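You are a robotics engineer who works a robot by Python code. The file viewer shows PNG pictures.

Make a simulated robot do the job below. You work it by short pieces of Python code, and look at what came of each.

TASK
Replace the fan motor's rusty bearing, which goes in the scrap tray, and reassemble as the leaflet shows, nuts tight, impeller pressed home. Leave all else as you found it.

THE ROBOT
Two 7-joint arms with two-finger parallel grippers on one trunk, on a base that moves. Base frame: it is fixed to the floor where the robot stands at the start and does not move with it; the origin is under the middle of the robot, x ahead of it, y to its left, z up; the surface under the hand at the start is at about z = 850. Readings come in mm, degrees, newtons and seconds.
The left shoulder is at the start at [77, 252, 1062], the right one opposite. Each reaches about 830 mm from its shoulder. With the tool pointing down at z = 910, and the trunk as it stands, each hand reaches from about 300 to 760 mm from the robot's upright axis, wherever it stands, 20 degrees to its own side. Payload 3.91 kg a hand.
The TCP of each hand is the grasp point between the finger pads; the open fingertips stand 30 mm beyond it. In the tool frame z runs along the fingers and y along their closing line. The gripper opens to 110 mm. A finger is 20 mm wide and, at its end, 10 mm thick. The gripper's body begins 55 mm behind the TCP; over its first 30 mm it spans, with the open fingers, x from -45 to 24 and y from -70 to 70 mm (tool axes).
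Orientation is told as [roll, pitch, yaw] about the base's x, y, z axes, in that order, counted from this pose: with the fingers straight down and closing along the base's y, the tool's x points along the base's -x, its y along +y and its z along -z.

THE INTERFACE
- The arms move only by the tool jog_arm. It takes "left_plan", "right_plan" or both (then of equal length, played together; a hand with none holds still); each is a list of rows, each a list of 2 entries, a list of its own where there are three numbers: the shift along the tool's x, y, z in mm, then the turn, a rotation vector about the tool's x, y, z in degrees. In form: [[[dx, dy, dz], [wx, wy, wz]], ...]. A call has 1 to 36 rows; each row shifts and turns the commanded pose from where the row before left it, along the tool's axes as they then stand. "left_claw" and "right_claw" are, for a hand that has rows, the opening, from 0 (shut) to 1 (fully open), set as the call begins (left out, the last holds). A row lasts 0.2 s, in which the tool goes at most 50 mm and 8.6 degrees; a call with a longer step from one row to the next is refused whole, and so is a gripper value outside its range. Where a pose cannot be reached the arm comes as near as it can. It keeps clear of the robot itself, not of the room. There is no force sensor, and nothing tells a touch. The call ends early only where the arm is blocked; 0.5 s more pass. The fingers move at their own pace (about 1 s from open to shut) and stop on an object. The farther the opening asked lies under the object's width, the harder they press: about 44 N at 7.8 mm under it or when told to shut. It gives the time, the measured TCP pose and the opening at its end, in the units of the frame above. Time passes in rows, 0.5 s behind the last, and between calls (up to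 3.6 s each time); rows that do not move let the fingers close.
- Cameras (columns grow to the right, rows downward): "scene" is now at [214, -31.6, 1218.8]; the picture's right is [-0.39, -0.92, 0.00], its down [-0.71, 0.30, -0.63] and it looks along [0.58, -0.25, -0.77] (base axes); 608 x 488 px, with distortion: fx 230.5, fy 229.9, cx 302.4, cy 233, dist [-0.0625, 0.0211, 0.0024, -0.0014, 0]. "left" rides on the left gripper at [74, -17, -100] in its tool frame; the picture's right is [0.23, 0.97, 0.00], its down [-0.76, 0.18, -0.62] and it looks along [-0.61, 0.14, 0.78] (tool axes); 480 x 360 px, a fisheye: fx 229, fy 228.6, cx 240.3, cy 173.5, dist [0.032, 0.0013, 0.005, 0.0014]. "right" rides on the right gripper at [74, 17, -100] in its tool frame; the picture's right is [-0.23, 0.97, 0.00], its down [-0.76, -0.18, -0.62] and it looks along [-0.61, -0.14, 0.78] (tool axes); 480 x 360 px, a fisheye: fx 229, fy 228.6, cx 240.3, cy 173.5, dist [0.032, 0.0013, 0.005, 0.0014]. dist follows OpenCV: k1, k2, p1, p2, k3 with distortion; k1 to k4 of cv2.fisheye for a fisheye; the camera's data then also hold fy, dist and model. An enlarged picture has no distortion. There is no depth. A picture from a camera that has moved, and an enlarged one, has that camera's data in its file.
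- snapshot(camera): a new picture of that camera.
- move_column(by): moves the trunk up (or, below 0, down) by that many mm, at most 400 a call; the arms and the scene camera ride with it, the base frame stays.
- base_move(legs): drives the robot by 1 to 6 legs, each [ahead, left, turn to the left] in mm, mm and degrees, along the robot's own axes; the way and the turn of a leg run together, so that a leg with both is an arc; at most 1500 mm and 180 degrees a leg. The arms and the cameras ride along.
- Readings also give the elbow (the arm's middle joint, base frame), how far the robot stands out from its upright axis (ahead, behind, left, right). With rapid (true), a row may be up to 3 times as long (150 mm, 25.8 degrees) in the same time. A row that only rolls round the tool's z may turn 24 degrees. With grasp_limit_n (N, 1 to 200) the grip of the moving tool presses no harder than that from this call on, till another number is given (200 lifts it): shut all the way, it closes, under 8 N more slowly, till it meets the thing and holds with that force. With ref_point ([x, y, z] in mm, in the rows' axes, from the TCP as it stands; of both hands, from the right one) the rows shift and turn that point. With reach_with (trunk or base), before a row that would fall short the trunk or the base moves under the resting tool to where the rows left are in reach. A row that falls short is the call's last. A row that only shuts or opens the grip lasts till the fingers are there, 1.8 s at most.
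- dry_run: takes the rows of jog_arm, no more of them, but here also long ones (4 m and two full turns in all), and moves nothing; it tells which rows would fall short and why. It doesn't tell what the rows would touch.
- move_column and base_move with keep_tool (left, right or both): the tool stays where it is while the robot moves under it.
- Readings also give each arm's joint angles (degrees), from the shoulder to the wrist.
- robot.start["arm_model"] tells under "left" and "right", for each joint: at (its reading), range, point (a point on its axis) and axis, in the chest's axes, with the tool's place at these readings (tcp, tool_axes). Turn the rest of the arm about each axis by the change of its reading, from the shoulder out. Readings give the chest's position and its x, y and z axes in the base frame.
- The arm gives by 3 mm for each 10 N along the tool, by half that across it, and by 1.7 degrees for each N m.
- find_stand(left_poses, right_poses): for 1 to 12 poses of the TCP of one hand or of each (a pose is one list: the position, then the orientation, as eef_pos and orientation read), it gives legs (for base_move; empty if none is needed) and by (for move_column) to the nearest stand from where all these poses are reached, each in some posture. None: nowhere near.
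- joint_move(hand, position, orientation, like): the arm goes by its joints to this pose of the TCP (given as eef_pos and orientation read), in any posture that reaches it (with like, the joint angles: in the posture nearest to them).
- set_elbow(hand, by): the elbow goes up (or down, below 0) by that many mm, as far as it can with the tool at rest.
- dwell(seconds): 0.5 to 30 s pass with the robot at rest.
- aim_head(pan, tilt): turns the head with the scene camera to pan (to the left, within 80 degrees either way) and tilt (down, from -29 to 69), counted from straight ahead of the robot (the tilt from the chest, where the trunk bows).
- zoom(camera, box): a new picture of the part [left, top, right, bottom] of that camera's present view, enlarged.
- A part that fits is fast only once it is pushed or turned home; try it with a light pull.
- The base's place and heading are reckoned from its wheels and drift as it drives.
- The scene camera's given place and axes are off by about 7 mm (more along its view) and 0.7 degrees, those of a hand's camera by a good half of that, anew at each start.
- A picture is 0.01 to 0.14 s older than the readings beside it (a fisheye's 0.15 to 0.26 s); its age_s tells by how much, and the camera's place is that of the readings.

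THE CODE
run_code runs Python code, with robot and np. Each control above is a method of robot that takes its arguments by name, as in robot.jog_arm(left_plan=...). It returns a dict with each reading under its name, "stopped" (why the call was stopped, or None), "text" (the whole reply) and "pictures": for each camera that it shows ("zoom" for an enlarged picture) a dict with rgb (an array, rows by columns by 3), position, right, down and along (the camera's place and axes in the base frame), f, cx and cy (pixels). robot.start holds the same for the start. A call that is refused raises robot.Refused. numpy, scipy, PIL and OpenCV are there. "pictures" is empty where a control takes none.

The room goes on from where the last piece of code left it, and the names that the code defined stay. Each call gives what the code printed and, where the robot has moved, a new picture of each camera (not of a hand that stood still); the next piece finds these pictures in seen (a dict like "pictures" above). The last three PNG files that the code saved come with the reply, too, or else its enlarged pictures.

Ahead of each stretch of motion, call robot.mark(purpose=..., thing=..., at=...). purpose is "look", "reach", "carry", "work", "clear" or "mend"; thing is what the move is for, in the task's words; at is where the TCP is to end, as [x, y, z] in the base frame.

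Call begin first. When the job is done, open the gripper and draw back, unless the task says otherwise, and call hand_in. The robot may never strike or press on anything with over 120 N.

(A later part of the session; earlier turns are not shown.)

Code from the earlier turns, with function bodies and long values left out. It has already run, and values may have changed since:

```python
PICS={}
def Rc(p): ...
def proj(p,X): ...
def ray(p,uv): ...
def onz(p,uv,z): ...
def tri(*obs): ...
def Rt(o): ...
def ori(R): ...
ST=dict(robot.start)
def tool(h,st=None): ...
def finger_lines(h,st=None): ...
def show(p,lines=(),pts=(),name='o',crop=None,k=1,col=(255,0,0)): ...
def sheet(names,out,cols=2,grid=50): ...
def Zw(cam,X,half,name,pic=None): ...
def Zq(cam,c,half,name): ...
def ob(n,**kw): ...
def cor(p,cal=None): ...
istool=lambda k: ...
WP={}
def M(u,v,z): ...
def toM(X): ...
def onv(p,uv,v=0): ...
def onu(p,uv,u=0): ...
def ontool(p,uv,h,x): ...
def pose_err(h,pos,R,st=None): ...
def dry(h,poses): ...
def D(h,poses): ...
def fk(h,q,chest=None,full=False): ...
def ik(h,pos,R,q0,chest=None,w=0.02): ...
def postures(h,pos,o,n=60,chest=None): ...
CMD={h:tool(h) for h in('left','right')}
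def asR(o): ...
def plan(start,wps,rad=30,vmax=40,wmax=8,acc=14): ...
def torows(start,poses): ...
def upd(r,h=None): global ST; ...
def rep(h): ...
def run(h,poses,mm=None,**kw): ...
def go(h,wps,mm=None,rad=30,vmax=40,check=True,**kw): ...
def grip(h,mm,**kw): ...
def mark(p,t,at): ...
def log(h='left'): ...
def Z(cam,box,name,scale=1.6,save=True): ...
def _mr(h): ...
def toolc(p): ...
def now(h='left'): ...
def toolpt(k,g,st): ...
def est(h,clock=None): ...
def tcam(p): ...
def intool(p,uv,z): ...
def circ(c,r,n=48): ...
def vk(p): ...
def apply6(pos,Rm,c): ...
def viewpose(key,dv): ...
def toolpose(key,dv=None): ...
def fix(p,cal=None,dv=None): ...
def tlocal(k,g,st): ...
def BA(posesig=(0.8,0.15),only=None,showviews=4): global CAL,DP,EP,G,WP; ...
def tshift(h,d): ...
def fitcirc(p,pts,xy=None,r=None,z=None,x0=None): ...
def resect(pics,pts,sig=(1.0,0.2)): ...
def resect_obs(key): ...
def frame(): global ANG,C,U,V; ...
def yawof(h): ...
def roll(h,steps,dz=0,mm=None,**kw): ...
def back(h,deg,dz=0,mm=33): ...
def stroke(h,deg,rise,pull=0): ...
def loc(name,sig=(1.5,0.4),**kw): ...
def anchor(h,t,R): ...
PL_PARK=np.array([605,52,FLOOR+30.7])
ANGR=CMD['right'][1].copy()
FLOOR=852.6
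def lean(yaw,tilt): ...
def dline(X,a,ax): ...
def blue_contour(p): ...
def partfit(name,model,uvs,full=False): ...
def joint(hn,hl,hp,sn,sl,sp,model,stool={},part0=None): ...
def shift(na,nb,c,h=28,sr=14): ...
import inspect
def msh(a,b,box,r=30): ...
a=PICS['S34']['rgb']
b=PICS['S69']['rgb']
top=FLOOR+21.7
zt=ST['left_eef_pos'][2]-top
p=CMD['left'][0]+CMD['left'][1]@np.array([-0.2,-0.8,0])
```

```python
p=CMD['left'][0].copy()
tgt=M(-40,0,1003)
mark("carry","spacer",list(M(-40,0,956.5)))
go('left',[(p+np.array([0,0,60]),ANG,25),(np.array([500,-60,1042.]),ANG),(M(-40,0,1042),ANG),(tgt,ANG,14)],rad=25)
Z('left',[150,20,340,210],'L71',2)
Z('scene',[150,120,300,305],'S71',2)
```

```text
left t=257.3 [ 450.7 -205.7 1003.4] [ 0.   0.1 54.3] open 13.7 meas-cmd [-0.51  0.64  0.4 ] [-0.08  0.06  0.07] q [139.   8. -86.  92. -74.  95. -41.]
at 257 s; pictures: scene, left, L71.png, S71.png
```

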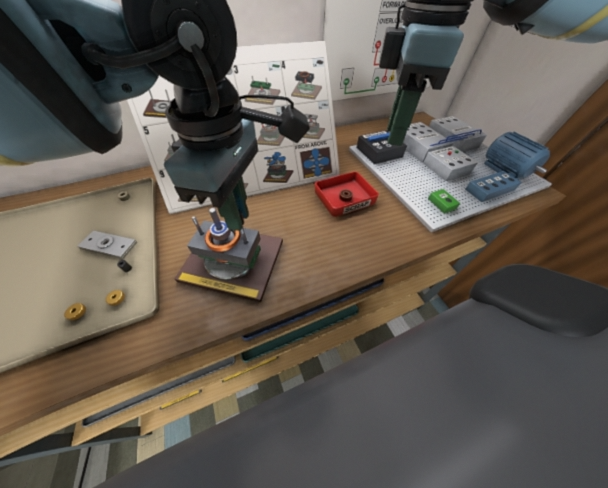

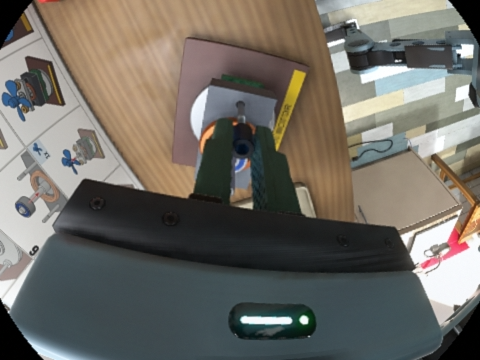

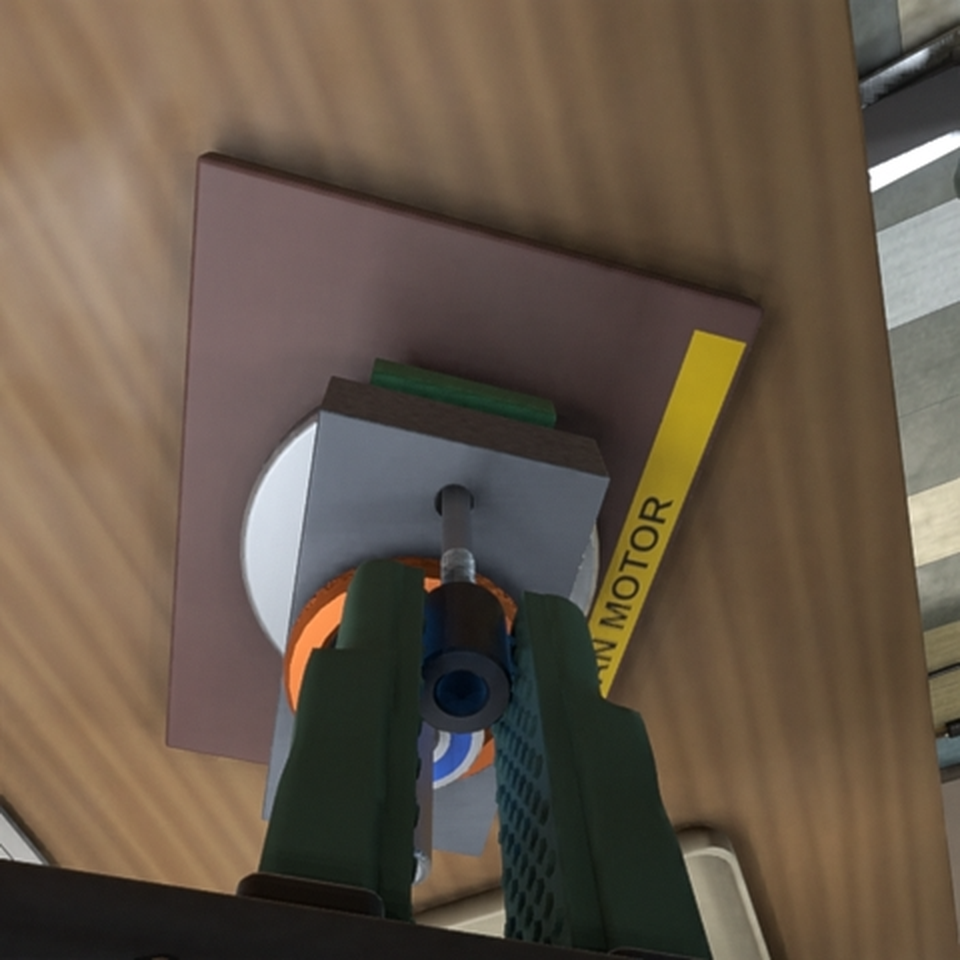

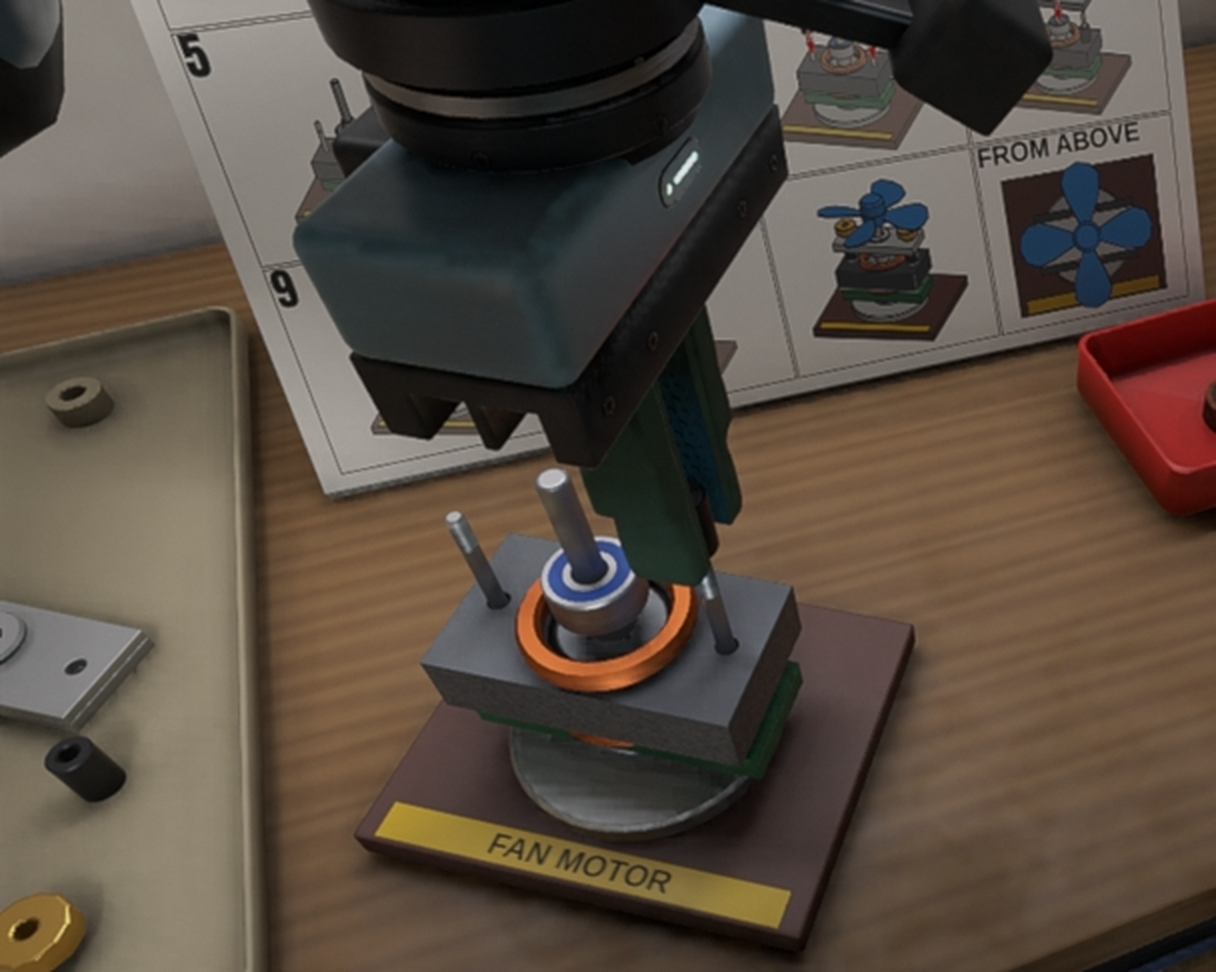

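```python
print({k:np.round(toM(v),1) for k,v in WP.items()})
t,R=loc('L71',labNR=(746,343),labFR=(695,330),stFRt=(609,477),stBRt=(321,408))
# stud foot direct
zt=ST['left_eef_pos'][2]-920.7
print('stud foot in tool',intool(PICS['L71'],(455,501),zt))
print('spacer top in tool',intool(PICS['L71'],(463,690),13.4))
Z('left',[195,90,290,185],'L71b',1.5)
c=fix(PICS['L71b'])
```

```text
{'PE': array([-413.9,  239.4,  883.8]), 'T2': array([-459.9,  380.5,  899.8]), 'T3': array([-485. ,  399.2,  898.9]), 'bt2': array([-58. , -20.3, 977. ]), 'hub': array([  -0.4,   -0.5, 1003.3]), 'labFL': array([ 72.1, -50.9, 863. ]), 'labFR': array([-72. , -50.9, 863. ]), 'labNL': array([ 71.9, -63.9, 862.9]), 'labNR': array([-72. , -63.9, 863. ]), 'lf9': array([184.8,  88.6, 861.3]), 'lfnut': array([130.8, 170.8, 930.1]), 'nb': array([ 297.2, -171.4,  867.2]), 'nutL': array([ 39.9,   0. , 965.9]), 'nutR': array([-39.9,  -0. , 965.7]), 'peg': array([-382.4,  181.8,  863.9]), 'plBLt': array([ 51.6,  20.6, 951.8]), 'plBRt': array([-51.6,  20.7, 951.5]), 'plFLt': array([ 51.7, -20.5, 951.5]), 'plFRb': array([-51.7, -20.6, 942.4]), 'plFRt': array([-51.9, -20.6, 951.5]), 'sc1': array([-244.8,  207.6,  857.2]), 'sc2': array([-188.5,  166.5,  857.1]), 'sc3': array([-187.8,  167.2,  872.8]), 'sc4': array([-244. ,  208.9,  874.2]), 'shaft': array([ -0.2,  -0.2, 986.6]), 'sock': array([329.1, 103.4, 864.9]), 'stBRt': array([-51.9,  28.2, 921.2]), 'stFLt': array([ 51.6, -28.7, 920.4]), 'stFRb': array([-52.4, -28.6, 898.1]), 'stFRt': array([-51.7, -28.8, 920.8]), 'studL': array([ 40. ,   0.1, 961.1]), 'studR': array([-40.1,  -0. , 961.3]), 'rust': array([  0. ,   0. , 884.7]), 'colR': array([-40.5,   0.1, 874.8]), 'colL': array([ 39.4,  -0. , 874.9]), 'bBR': array([-79.1,  65.5, 862.8])}
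tool [ 451.03 -204.34 1002.23] [-0.1   0.01 54.51] motor frame [ -38.48   -1.32 1002.23] fit 0.9 tool-cmd [-0.18  2.   -0.77]
stud foot in tool [ 1.21 -0.77 82.7 ]
spacer top in tool [ 0.35  0.21 13.4 ]
at 257 s; pictures: L71b.png
```

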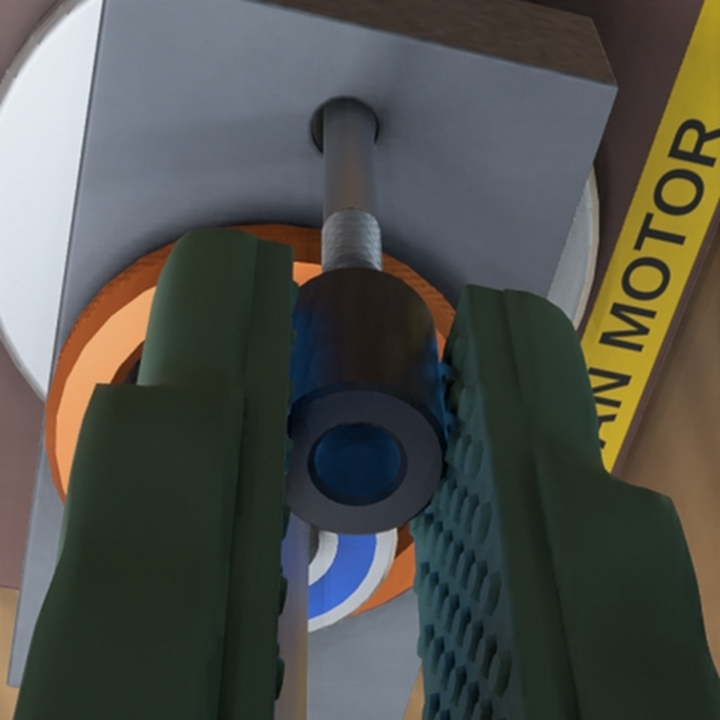

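```python
P=PICS['L71b']
print(intool(P,(345,126),81.8), intool(P,(352,262),52), intool(P,(358,461),13.4), intool(P,(366,330),35))
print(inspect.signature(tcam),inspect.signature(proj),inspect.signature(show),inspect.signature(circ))
for v in (240,267,300): print(v,intool(P,(352,v),50))
for uv in [(298,330),(437,330),(366,267)]: print(intool(P,uv,35))
```

```text
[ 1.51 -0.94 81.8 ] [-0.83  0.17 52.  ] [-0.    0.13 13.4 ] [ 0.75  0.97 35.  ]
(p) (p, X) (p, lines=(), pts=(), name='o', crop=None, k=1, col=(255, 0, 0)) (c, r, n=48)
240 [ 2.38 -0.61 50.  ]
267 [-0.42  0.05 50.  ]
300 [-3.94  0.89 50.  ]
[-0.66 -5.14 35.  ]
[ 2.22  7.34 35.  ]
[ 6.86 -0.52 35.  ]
at 257 s; pictures: none, as the robot has not moved
```

```python
p=CMD['left'][0]+CMD['left'][1]@np.array([1.4,-1.3,0])
go('left',[(np.array([p[0],p[1],1000.]),ANG,3),(np.array([p[0],p[1],986.]),ANG,4)],rad=1)
Z('left',[195,90,290,185],'L72',1.5)
Z('scene',[175,195,265,267],'S72',2)
```

```text
left t=258.7 [ 451.3 -208.6  986.1] [ 0.1 -0.1 54.2] open 13.7 meas-cmd [-0.15 -0.36  0.1 ] [ 0.14  0.02 -0.03] q [137.   8. -87.  93. -75.  94. -40.]
at 259 s; pictures: scene, left, L72.png, S72.png
```

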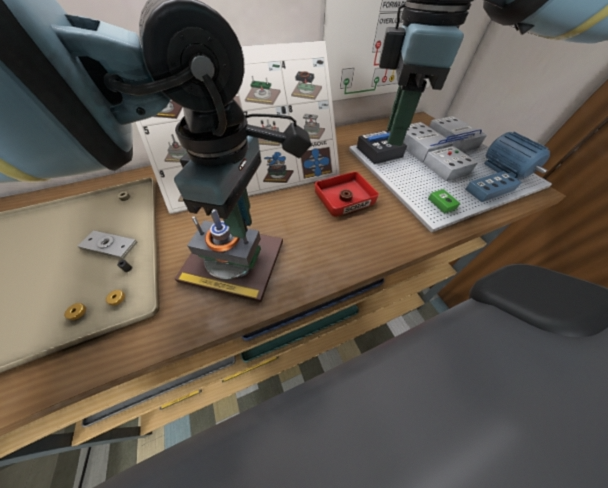

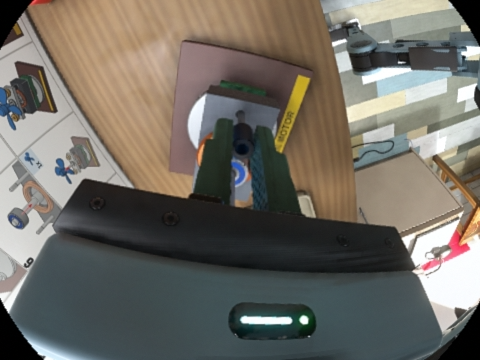

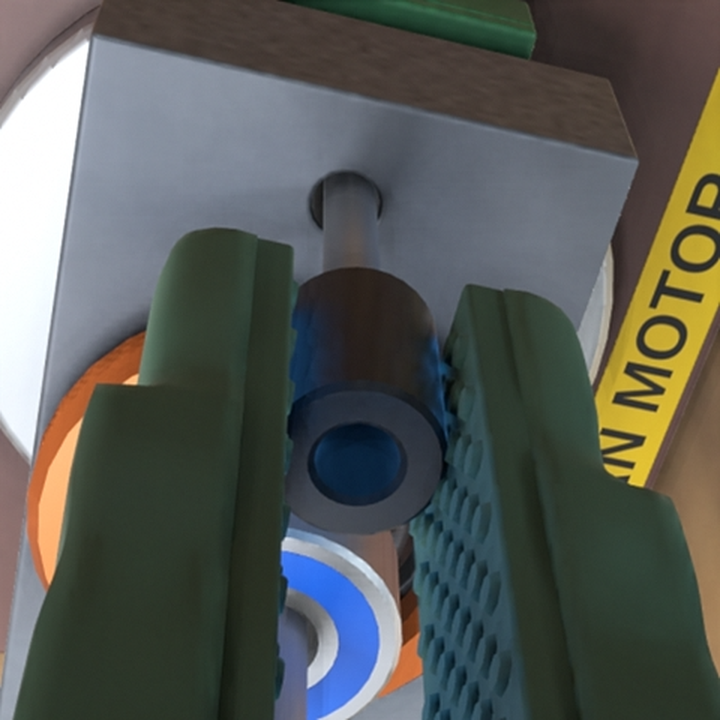

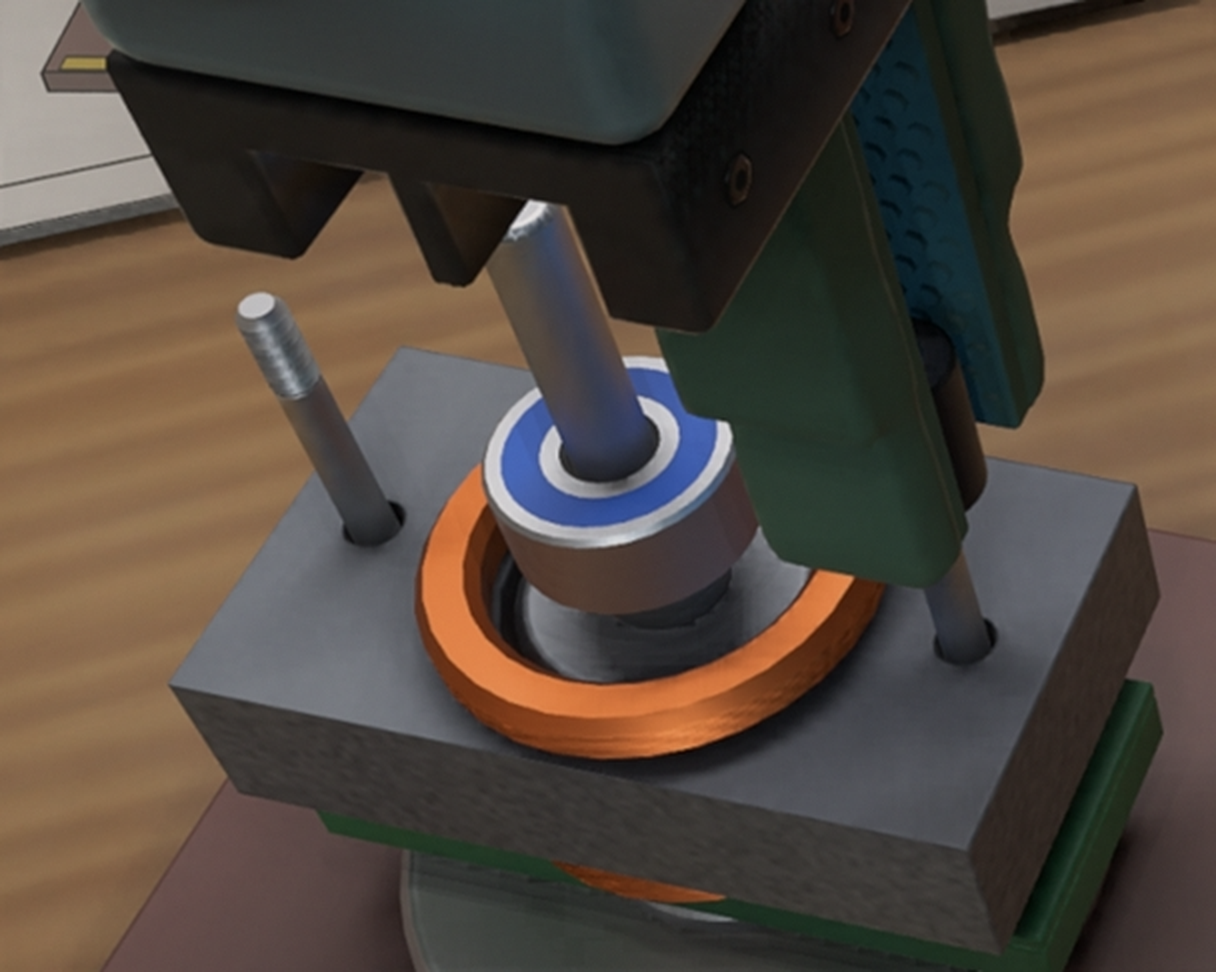

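```python
p=CMD['left'][0].copy()
go('left',[(np.array([p[0],p[1],955.8]),ANG,8)])
Z('left',[195,90,290,185],'L73',1.5)
SPR_SEAT=CMD['left'][0].copy()
mark("clear","spacer",[p[0],p[1],1032])
grip('left',28)
mark("reach","spacer",[529.5,12.4,888])
go('left',[(np.array([p[0],p[1],1034.]),ANG,25),(np.array([500,-80,1034.]),ANG),(np.array([529.5,13.2,960.]),ANG),(np.array([529.5,13.2,914.]),ANG,20)],rad=25)
Z('left',[195,90,290,185],'L74',1.5)
Z('scene',[175,195,265,267],'S74',2)
```

```text
left t=260.0 [ 452.1 -207.7  955.6] [ 0.1  0.  54.3] open 13.7 meas-cmd [ 0.65  0.54 -0.2 ] [0.06 0.08 0.07] q [135.   8. -89.  94. -78.  92. -39.]
left t=260.7 [ 452.3 -208.   956. ] [ 0.2  0.  54.3] open 27.7 meas-cmd [0.85 0.24 0.2 ] [0.12 0.16 0.07] q [134.   8. -89.  94. -78.  92. -39.]
left t=263.7 [531.6  11.6 913.5] [ 0.2  0.  54.3] open 27.7 meas-cmd [ 2.1 -1.6 -0.5] [0.12 0.16 0.07] q [129.  39. -91.  99. -85.  92. -65.]
at 264 s; pictures: scene, left, L73.png, L74.png, S74.png
```

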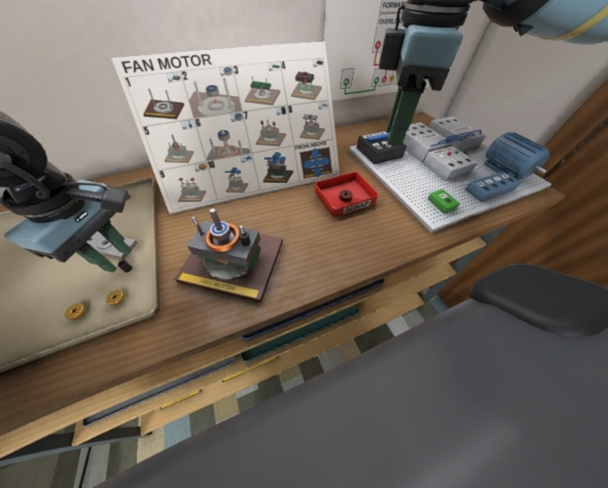

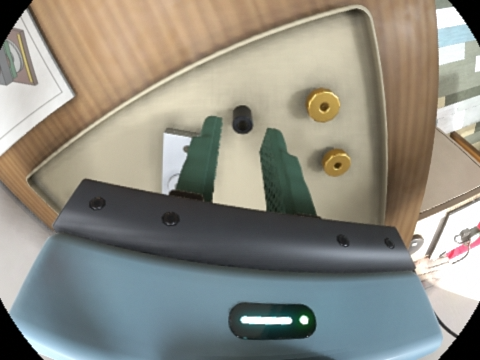

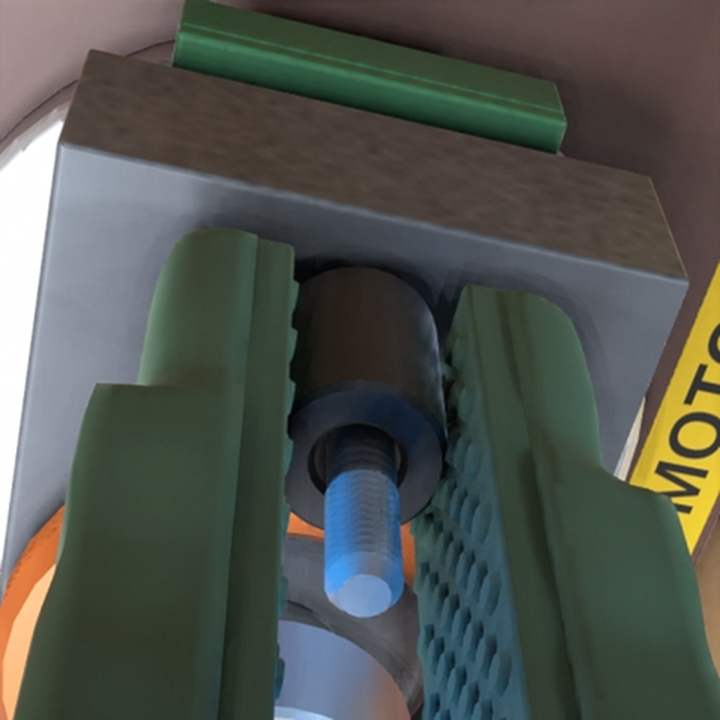

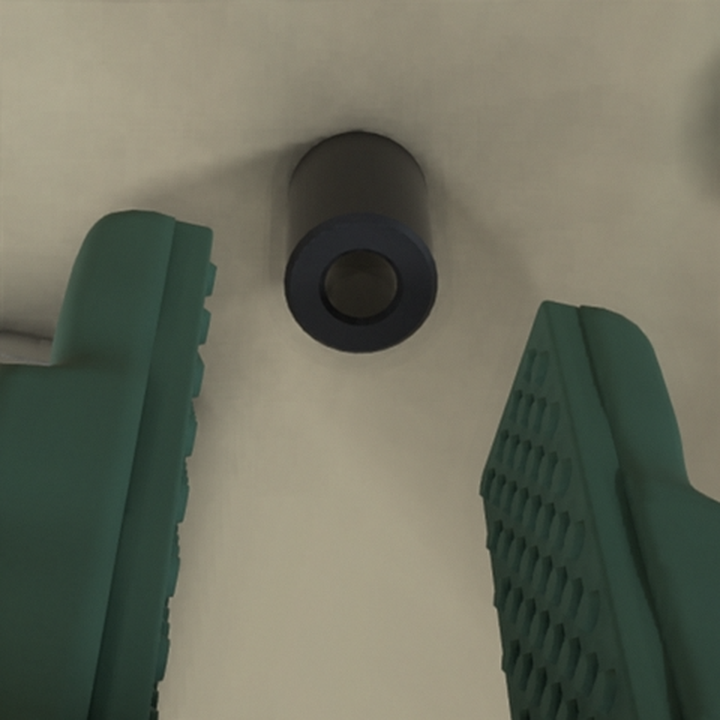

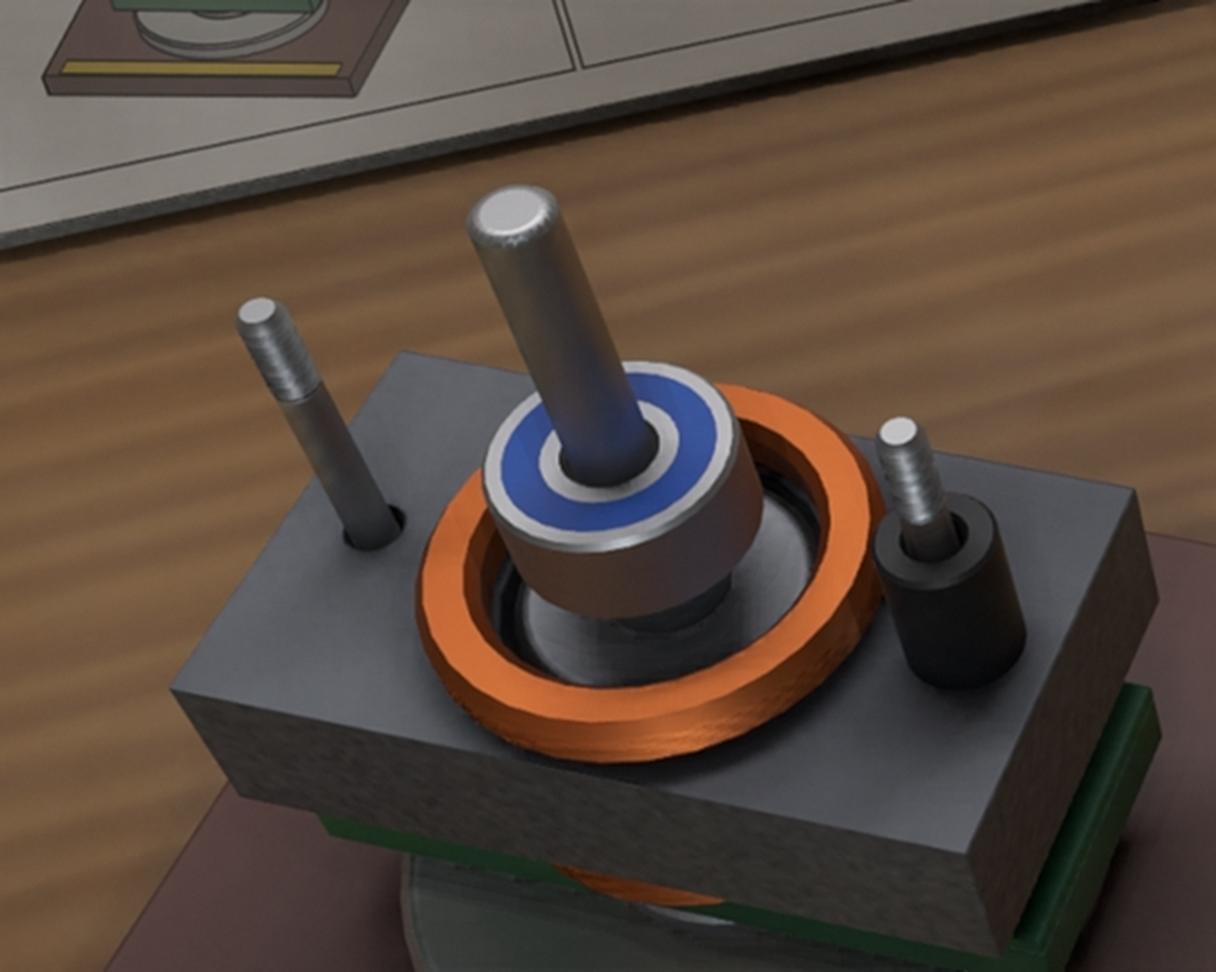

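```python
q=intool(PICS['L74'],(361,286),39.5);print(q)
p=CMD['left'][0]+CMD['left'][1]@np.array([q[0]-0.2,q[1],0]);p[2]=887.6
print(p)
go('left',[(p,ANG,9)],mm=28)
grip('left',0)
Z('left',[195,90,290,185],'L75',1.5)
assert 12.5<ST['left_opening']<15
OFFL=SPR_SEAT-M(-40,0,955.8);print(OFFL)
mark("carry","spacer",list(M(40,0,956)))
a=M(40,0,1003)+OFFL*0.7
go('left',[(p+np.array([0,0,60]),ANG,25),(np.array([515,-60,1022.]),ANG),(np.array([a[0],a[1],1022.]),ANG),(a,ANG,12)],rad=20)
Z('left',[150,20,340,210],'L76',2)
Z('left',[195,90,290,185],'L76b',1.5)
Z('scene',[150,120,300,305],'S76',2)
```

```text
[ 2.79  0.06 39.5 ]
[527.94  11.13 887.6 ]
left t=264.9 [528.4   9.9 888.4] [ 0.1  0.  54.3] open 27.7 meas-cmd [ 0.46 -1.23  0.8 ] [0.06 0.08 0.07] q [126.  39. -92. 100. -87.  90. -64.]
left t=265.7 [528.4   9.8 888.2] [ 0.1  0.  54.3] open 13.6 meas-cmd [ 0.46 -1.33  0.6 ] [0.06 0.08 0.07] q [126.  39. -92. 100. -87.  90. -64.]
[ 0.24 -1.9   0.  ]
left t=268.2 [ 497.5 -144.1 1003.2] [ 0.2  0.  54.3] open 13.6 meas-cmd [-0.64 -1.34  0.2 ] [0.12 0.16 0.07] q [137.  16. -86.  90. -76.  98. -50.]
at 268 s; pictures: scene, left, L76.png, L76b.png, S76.png
```

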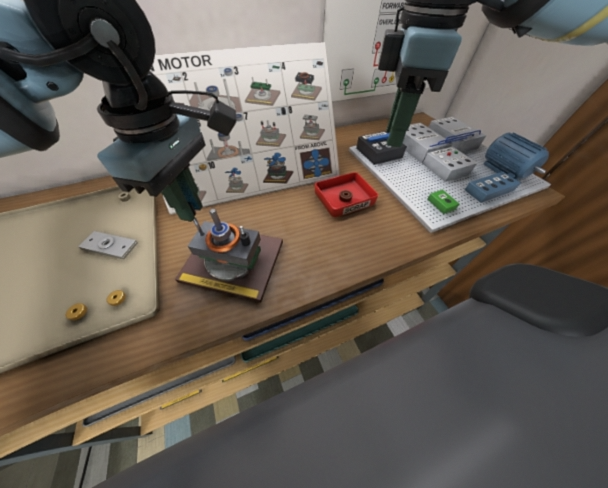

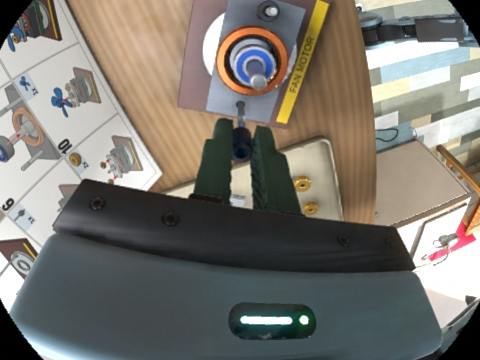

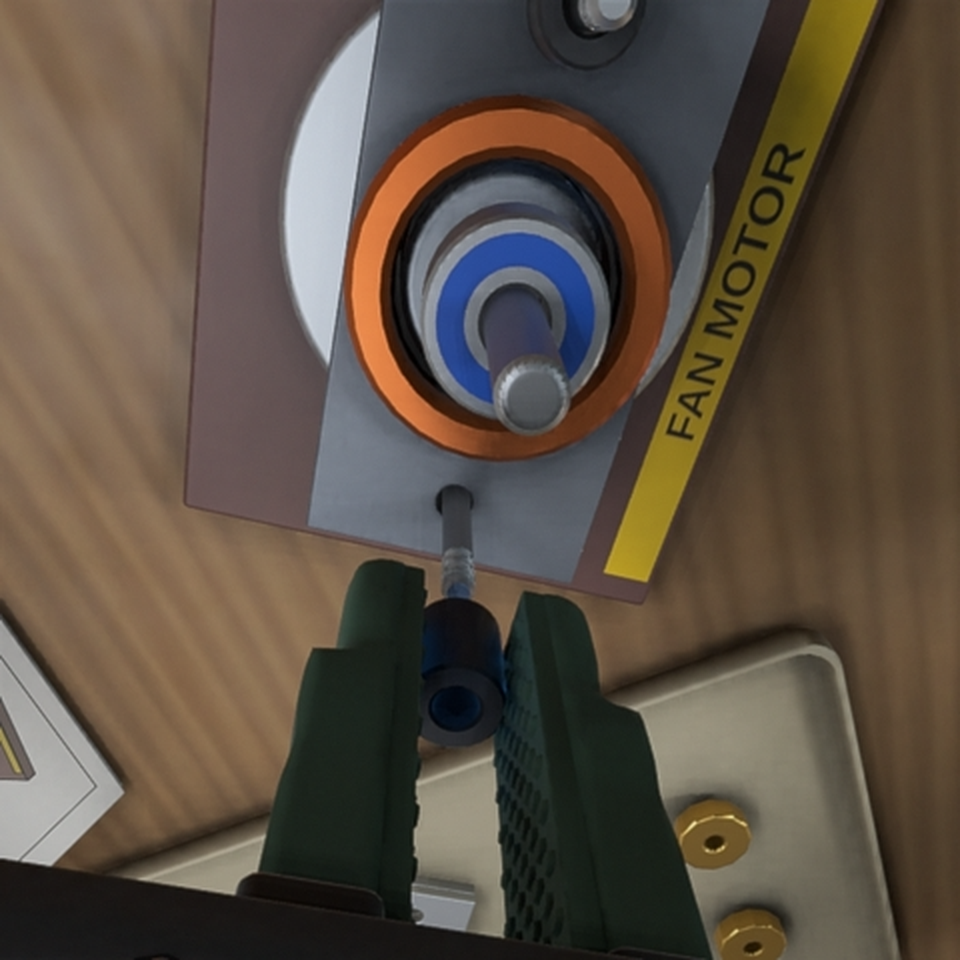

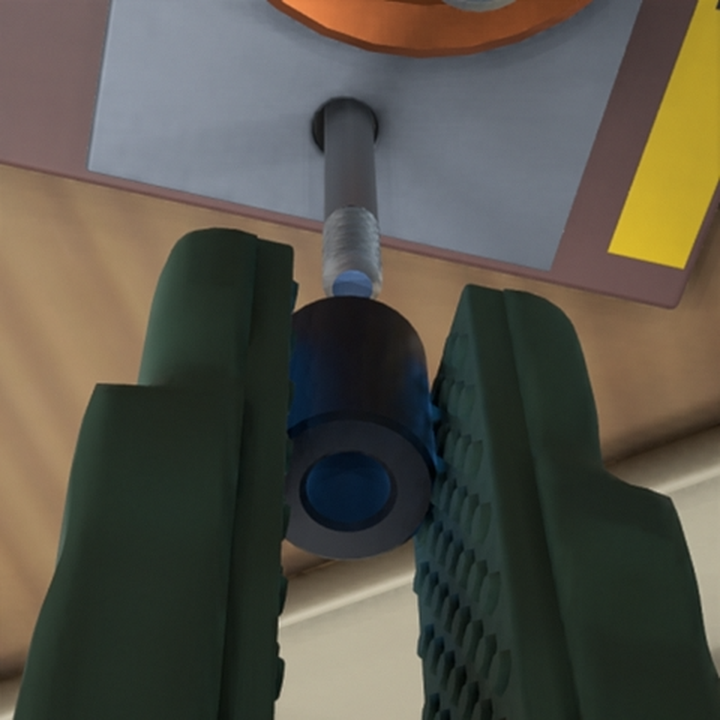

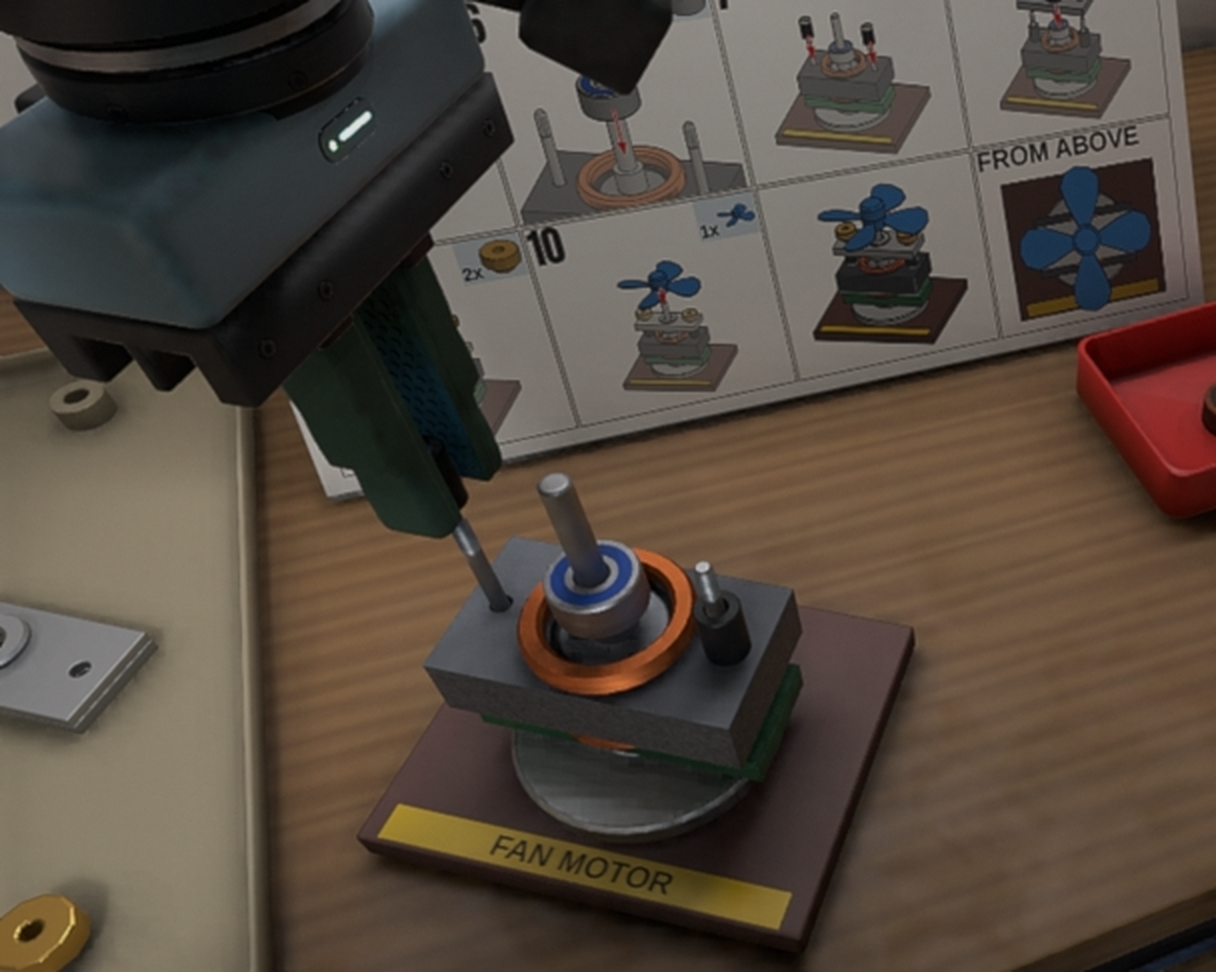

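```python
P=PICS['L76b']
print('foot',intool(P,(346,126),81.8),'tip',intool(P,(352,285),41.4),'top',intool(P,(348,490),13.4),intool(P,(348,490),14))
for uv in [(426,355),(357,296),(432,487),(350,558),(350,418)]: print(uv,intool(P,uv,35),intool(P,uv,13.4))
t,R=loc('L76',labNL=(648,582),labFL=(605,574),stFLt=(571,584),shaft=(532,397),studL=(458,592))
```

```text
foot [ 1.53 -0.83 81.8 ] tip [ 1.79 -0.55 41.4 ] top [-2.95 -0.01 13.4 ] [-3.33  0.08 14.  ]
(426, 355) [-0.51  7.02 35.  ] [10.69  3.05 13.4 ]
(357, 296) [ 3.9  -0.64 35.  ] [14.4 -3.4 13.4]
(432, 487) [-14.52  11.38  35.  ] [-1.09  6.71 13.4 ]
(350, 558) [-24.72   5.48  35.  ] [-9.67  1.75 13.4 ]
(350, 418) [-8.69  1.69 35.  ] [ 3.81 -1.44 13.4 ]
tool [ 497.62 -141.1  1004.67] [ 0.11 -0.11 54.08] motor frame [  40.06   -0.48 1004.67] fit 1.8 tool-cmd [-0.52  1.66  1.67]
at 268 s; pictures: none, as the robot has not moved
```

```python
p=CMD['left'][0]+CMD['left'][1]@np.array([4.2,-0.6,0])
go('left',[(np.array([p[0],p[1],1001.]),ANG,3),(np.array([p[0],p[1],987.]),ANG,4)],rad=1)
Z('left',[195,90,290,185],'L77',1.5)
Z('scene',[175,195,265,267],'S77',2)
```

```text
left t=269.7 [ 496.8 -144.6  989.1] [ 0.2 -0.2 54.3] open 13.6 meas-cmd [0.63 1.91 2.1 ] [0.28 0.05 0.07] q [135.  16. -87.  91. -77.  96. -50.]
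at 270 s; pictures: scene, left, L77.png, S77.png
```

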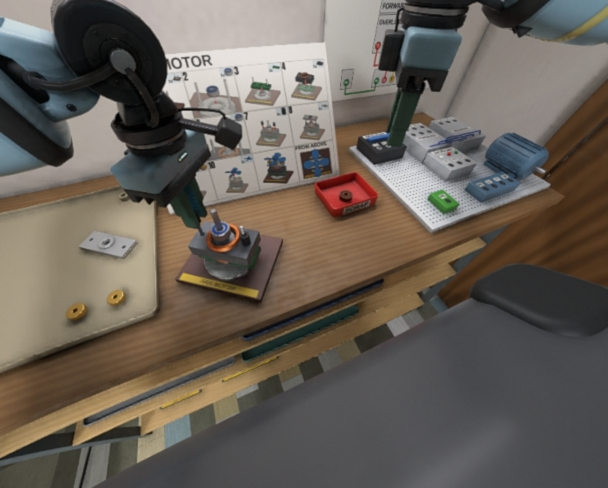

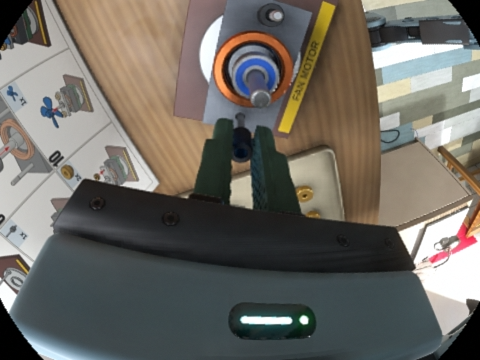

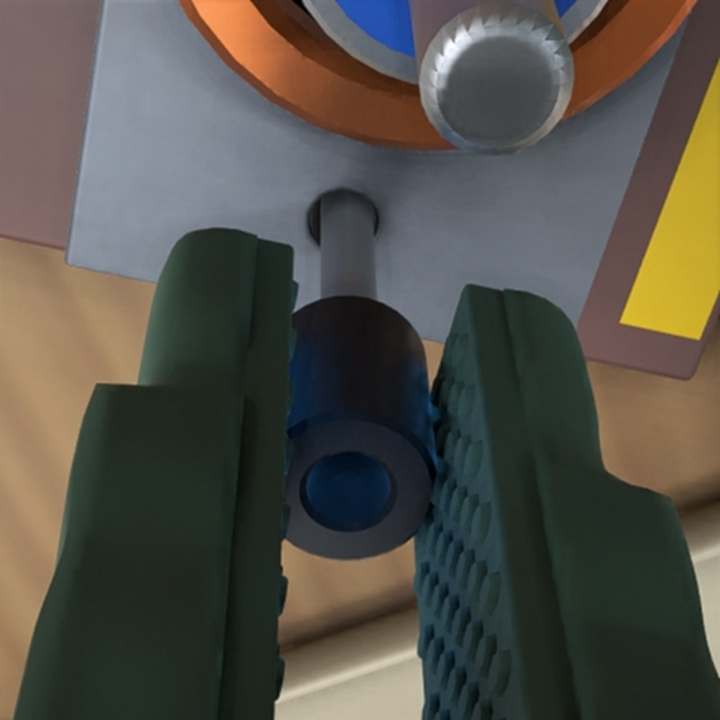

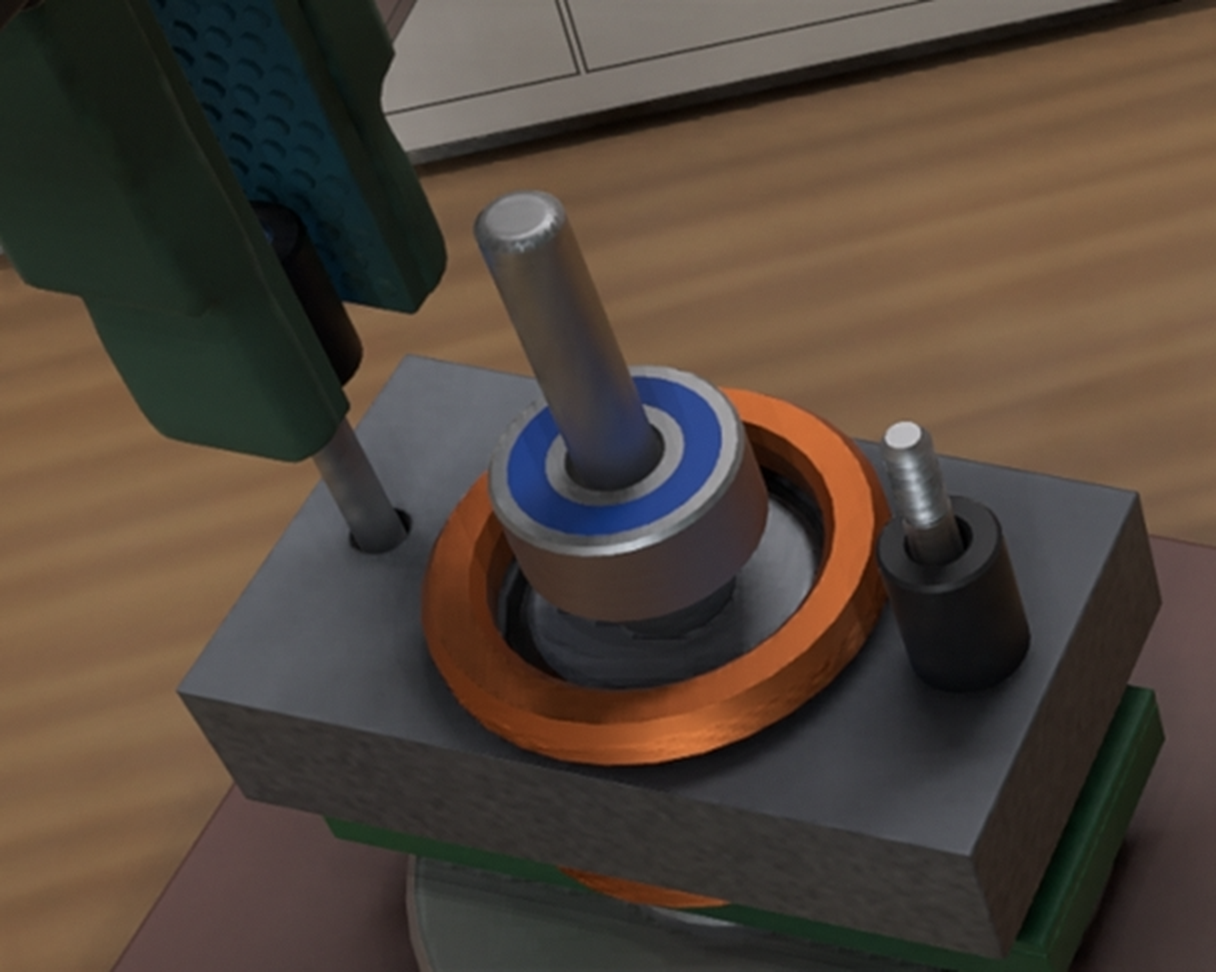

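```python
p=CMD['left'][0].copy()
go('left',[(np.array([p[0],p[1],956.3]),ANG,8)])
Z('left',[195,90,290,185],'L78',1.5)
Z('scene',[175,195,265,267],'S78',2)
mark("clear","spacer",[p[0],p[1],1010])
grip('left',28)
go('left',[(np.array([p[0],p[1],1003.]),ANG,25)])
print(PL_PARK)
mark("reach","top plate",list(PL_PARK))
go('left',[(np.array([p[0]+8,p[1]+15,1012.]),ANG),(np.array([PL_PARK[0],PL_PARK[1],975.]),ANG),(np.array([PL_PARK[0],PL_PARK[1],912.]),ANG,22)],mm=56,rad=25)
Z('left',[150,20,340,210],'L79',2)
Z('scene',[175,195,265,267],'S79',2)
```

```text
left t=271.1 [ 495.9 -145.5  956.6] [ 0.2 -0.2 54.4] open 13.6 meas-cmd [-0.27  1.01  0.3 ] [0.28 0.05 0.17] q [133.  16. -89.  93. -80.  94. -49.]
left t=271.6 [ 494.7 -147.9  954.9] [ 0.2 -0.3 54.3] open 28.5 meas-cmd [-1.47 -1.39 -1.4 ] [ 0.36 -0.01  0.07] q [133.  16. -89.  93. -80.  94. -48.]
left t=272.8 [ 494.9 -148.5 1005.1] [ 0.2 -0.1 54.4] open 28.5 meas-cmd [-1.27 -1.99  2.1 ] [0.2  0.1  0.17] q [138.  15. -87.  90. -75.  97. -50.]
[605.   52.  884.5]
left t=275.5 [604.6  51.6 910.5] [ 0.2 -0.1 54.4] open 55.6 meas-cmd [-0.4 -0.4 -1.5] [0.2  0.1  0.17] q [128.  35. -91.  80. -86.  93. -81.]
at 275 s; pictures: scene, left, S78.png, L79.png, S79.png
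```

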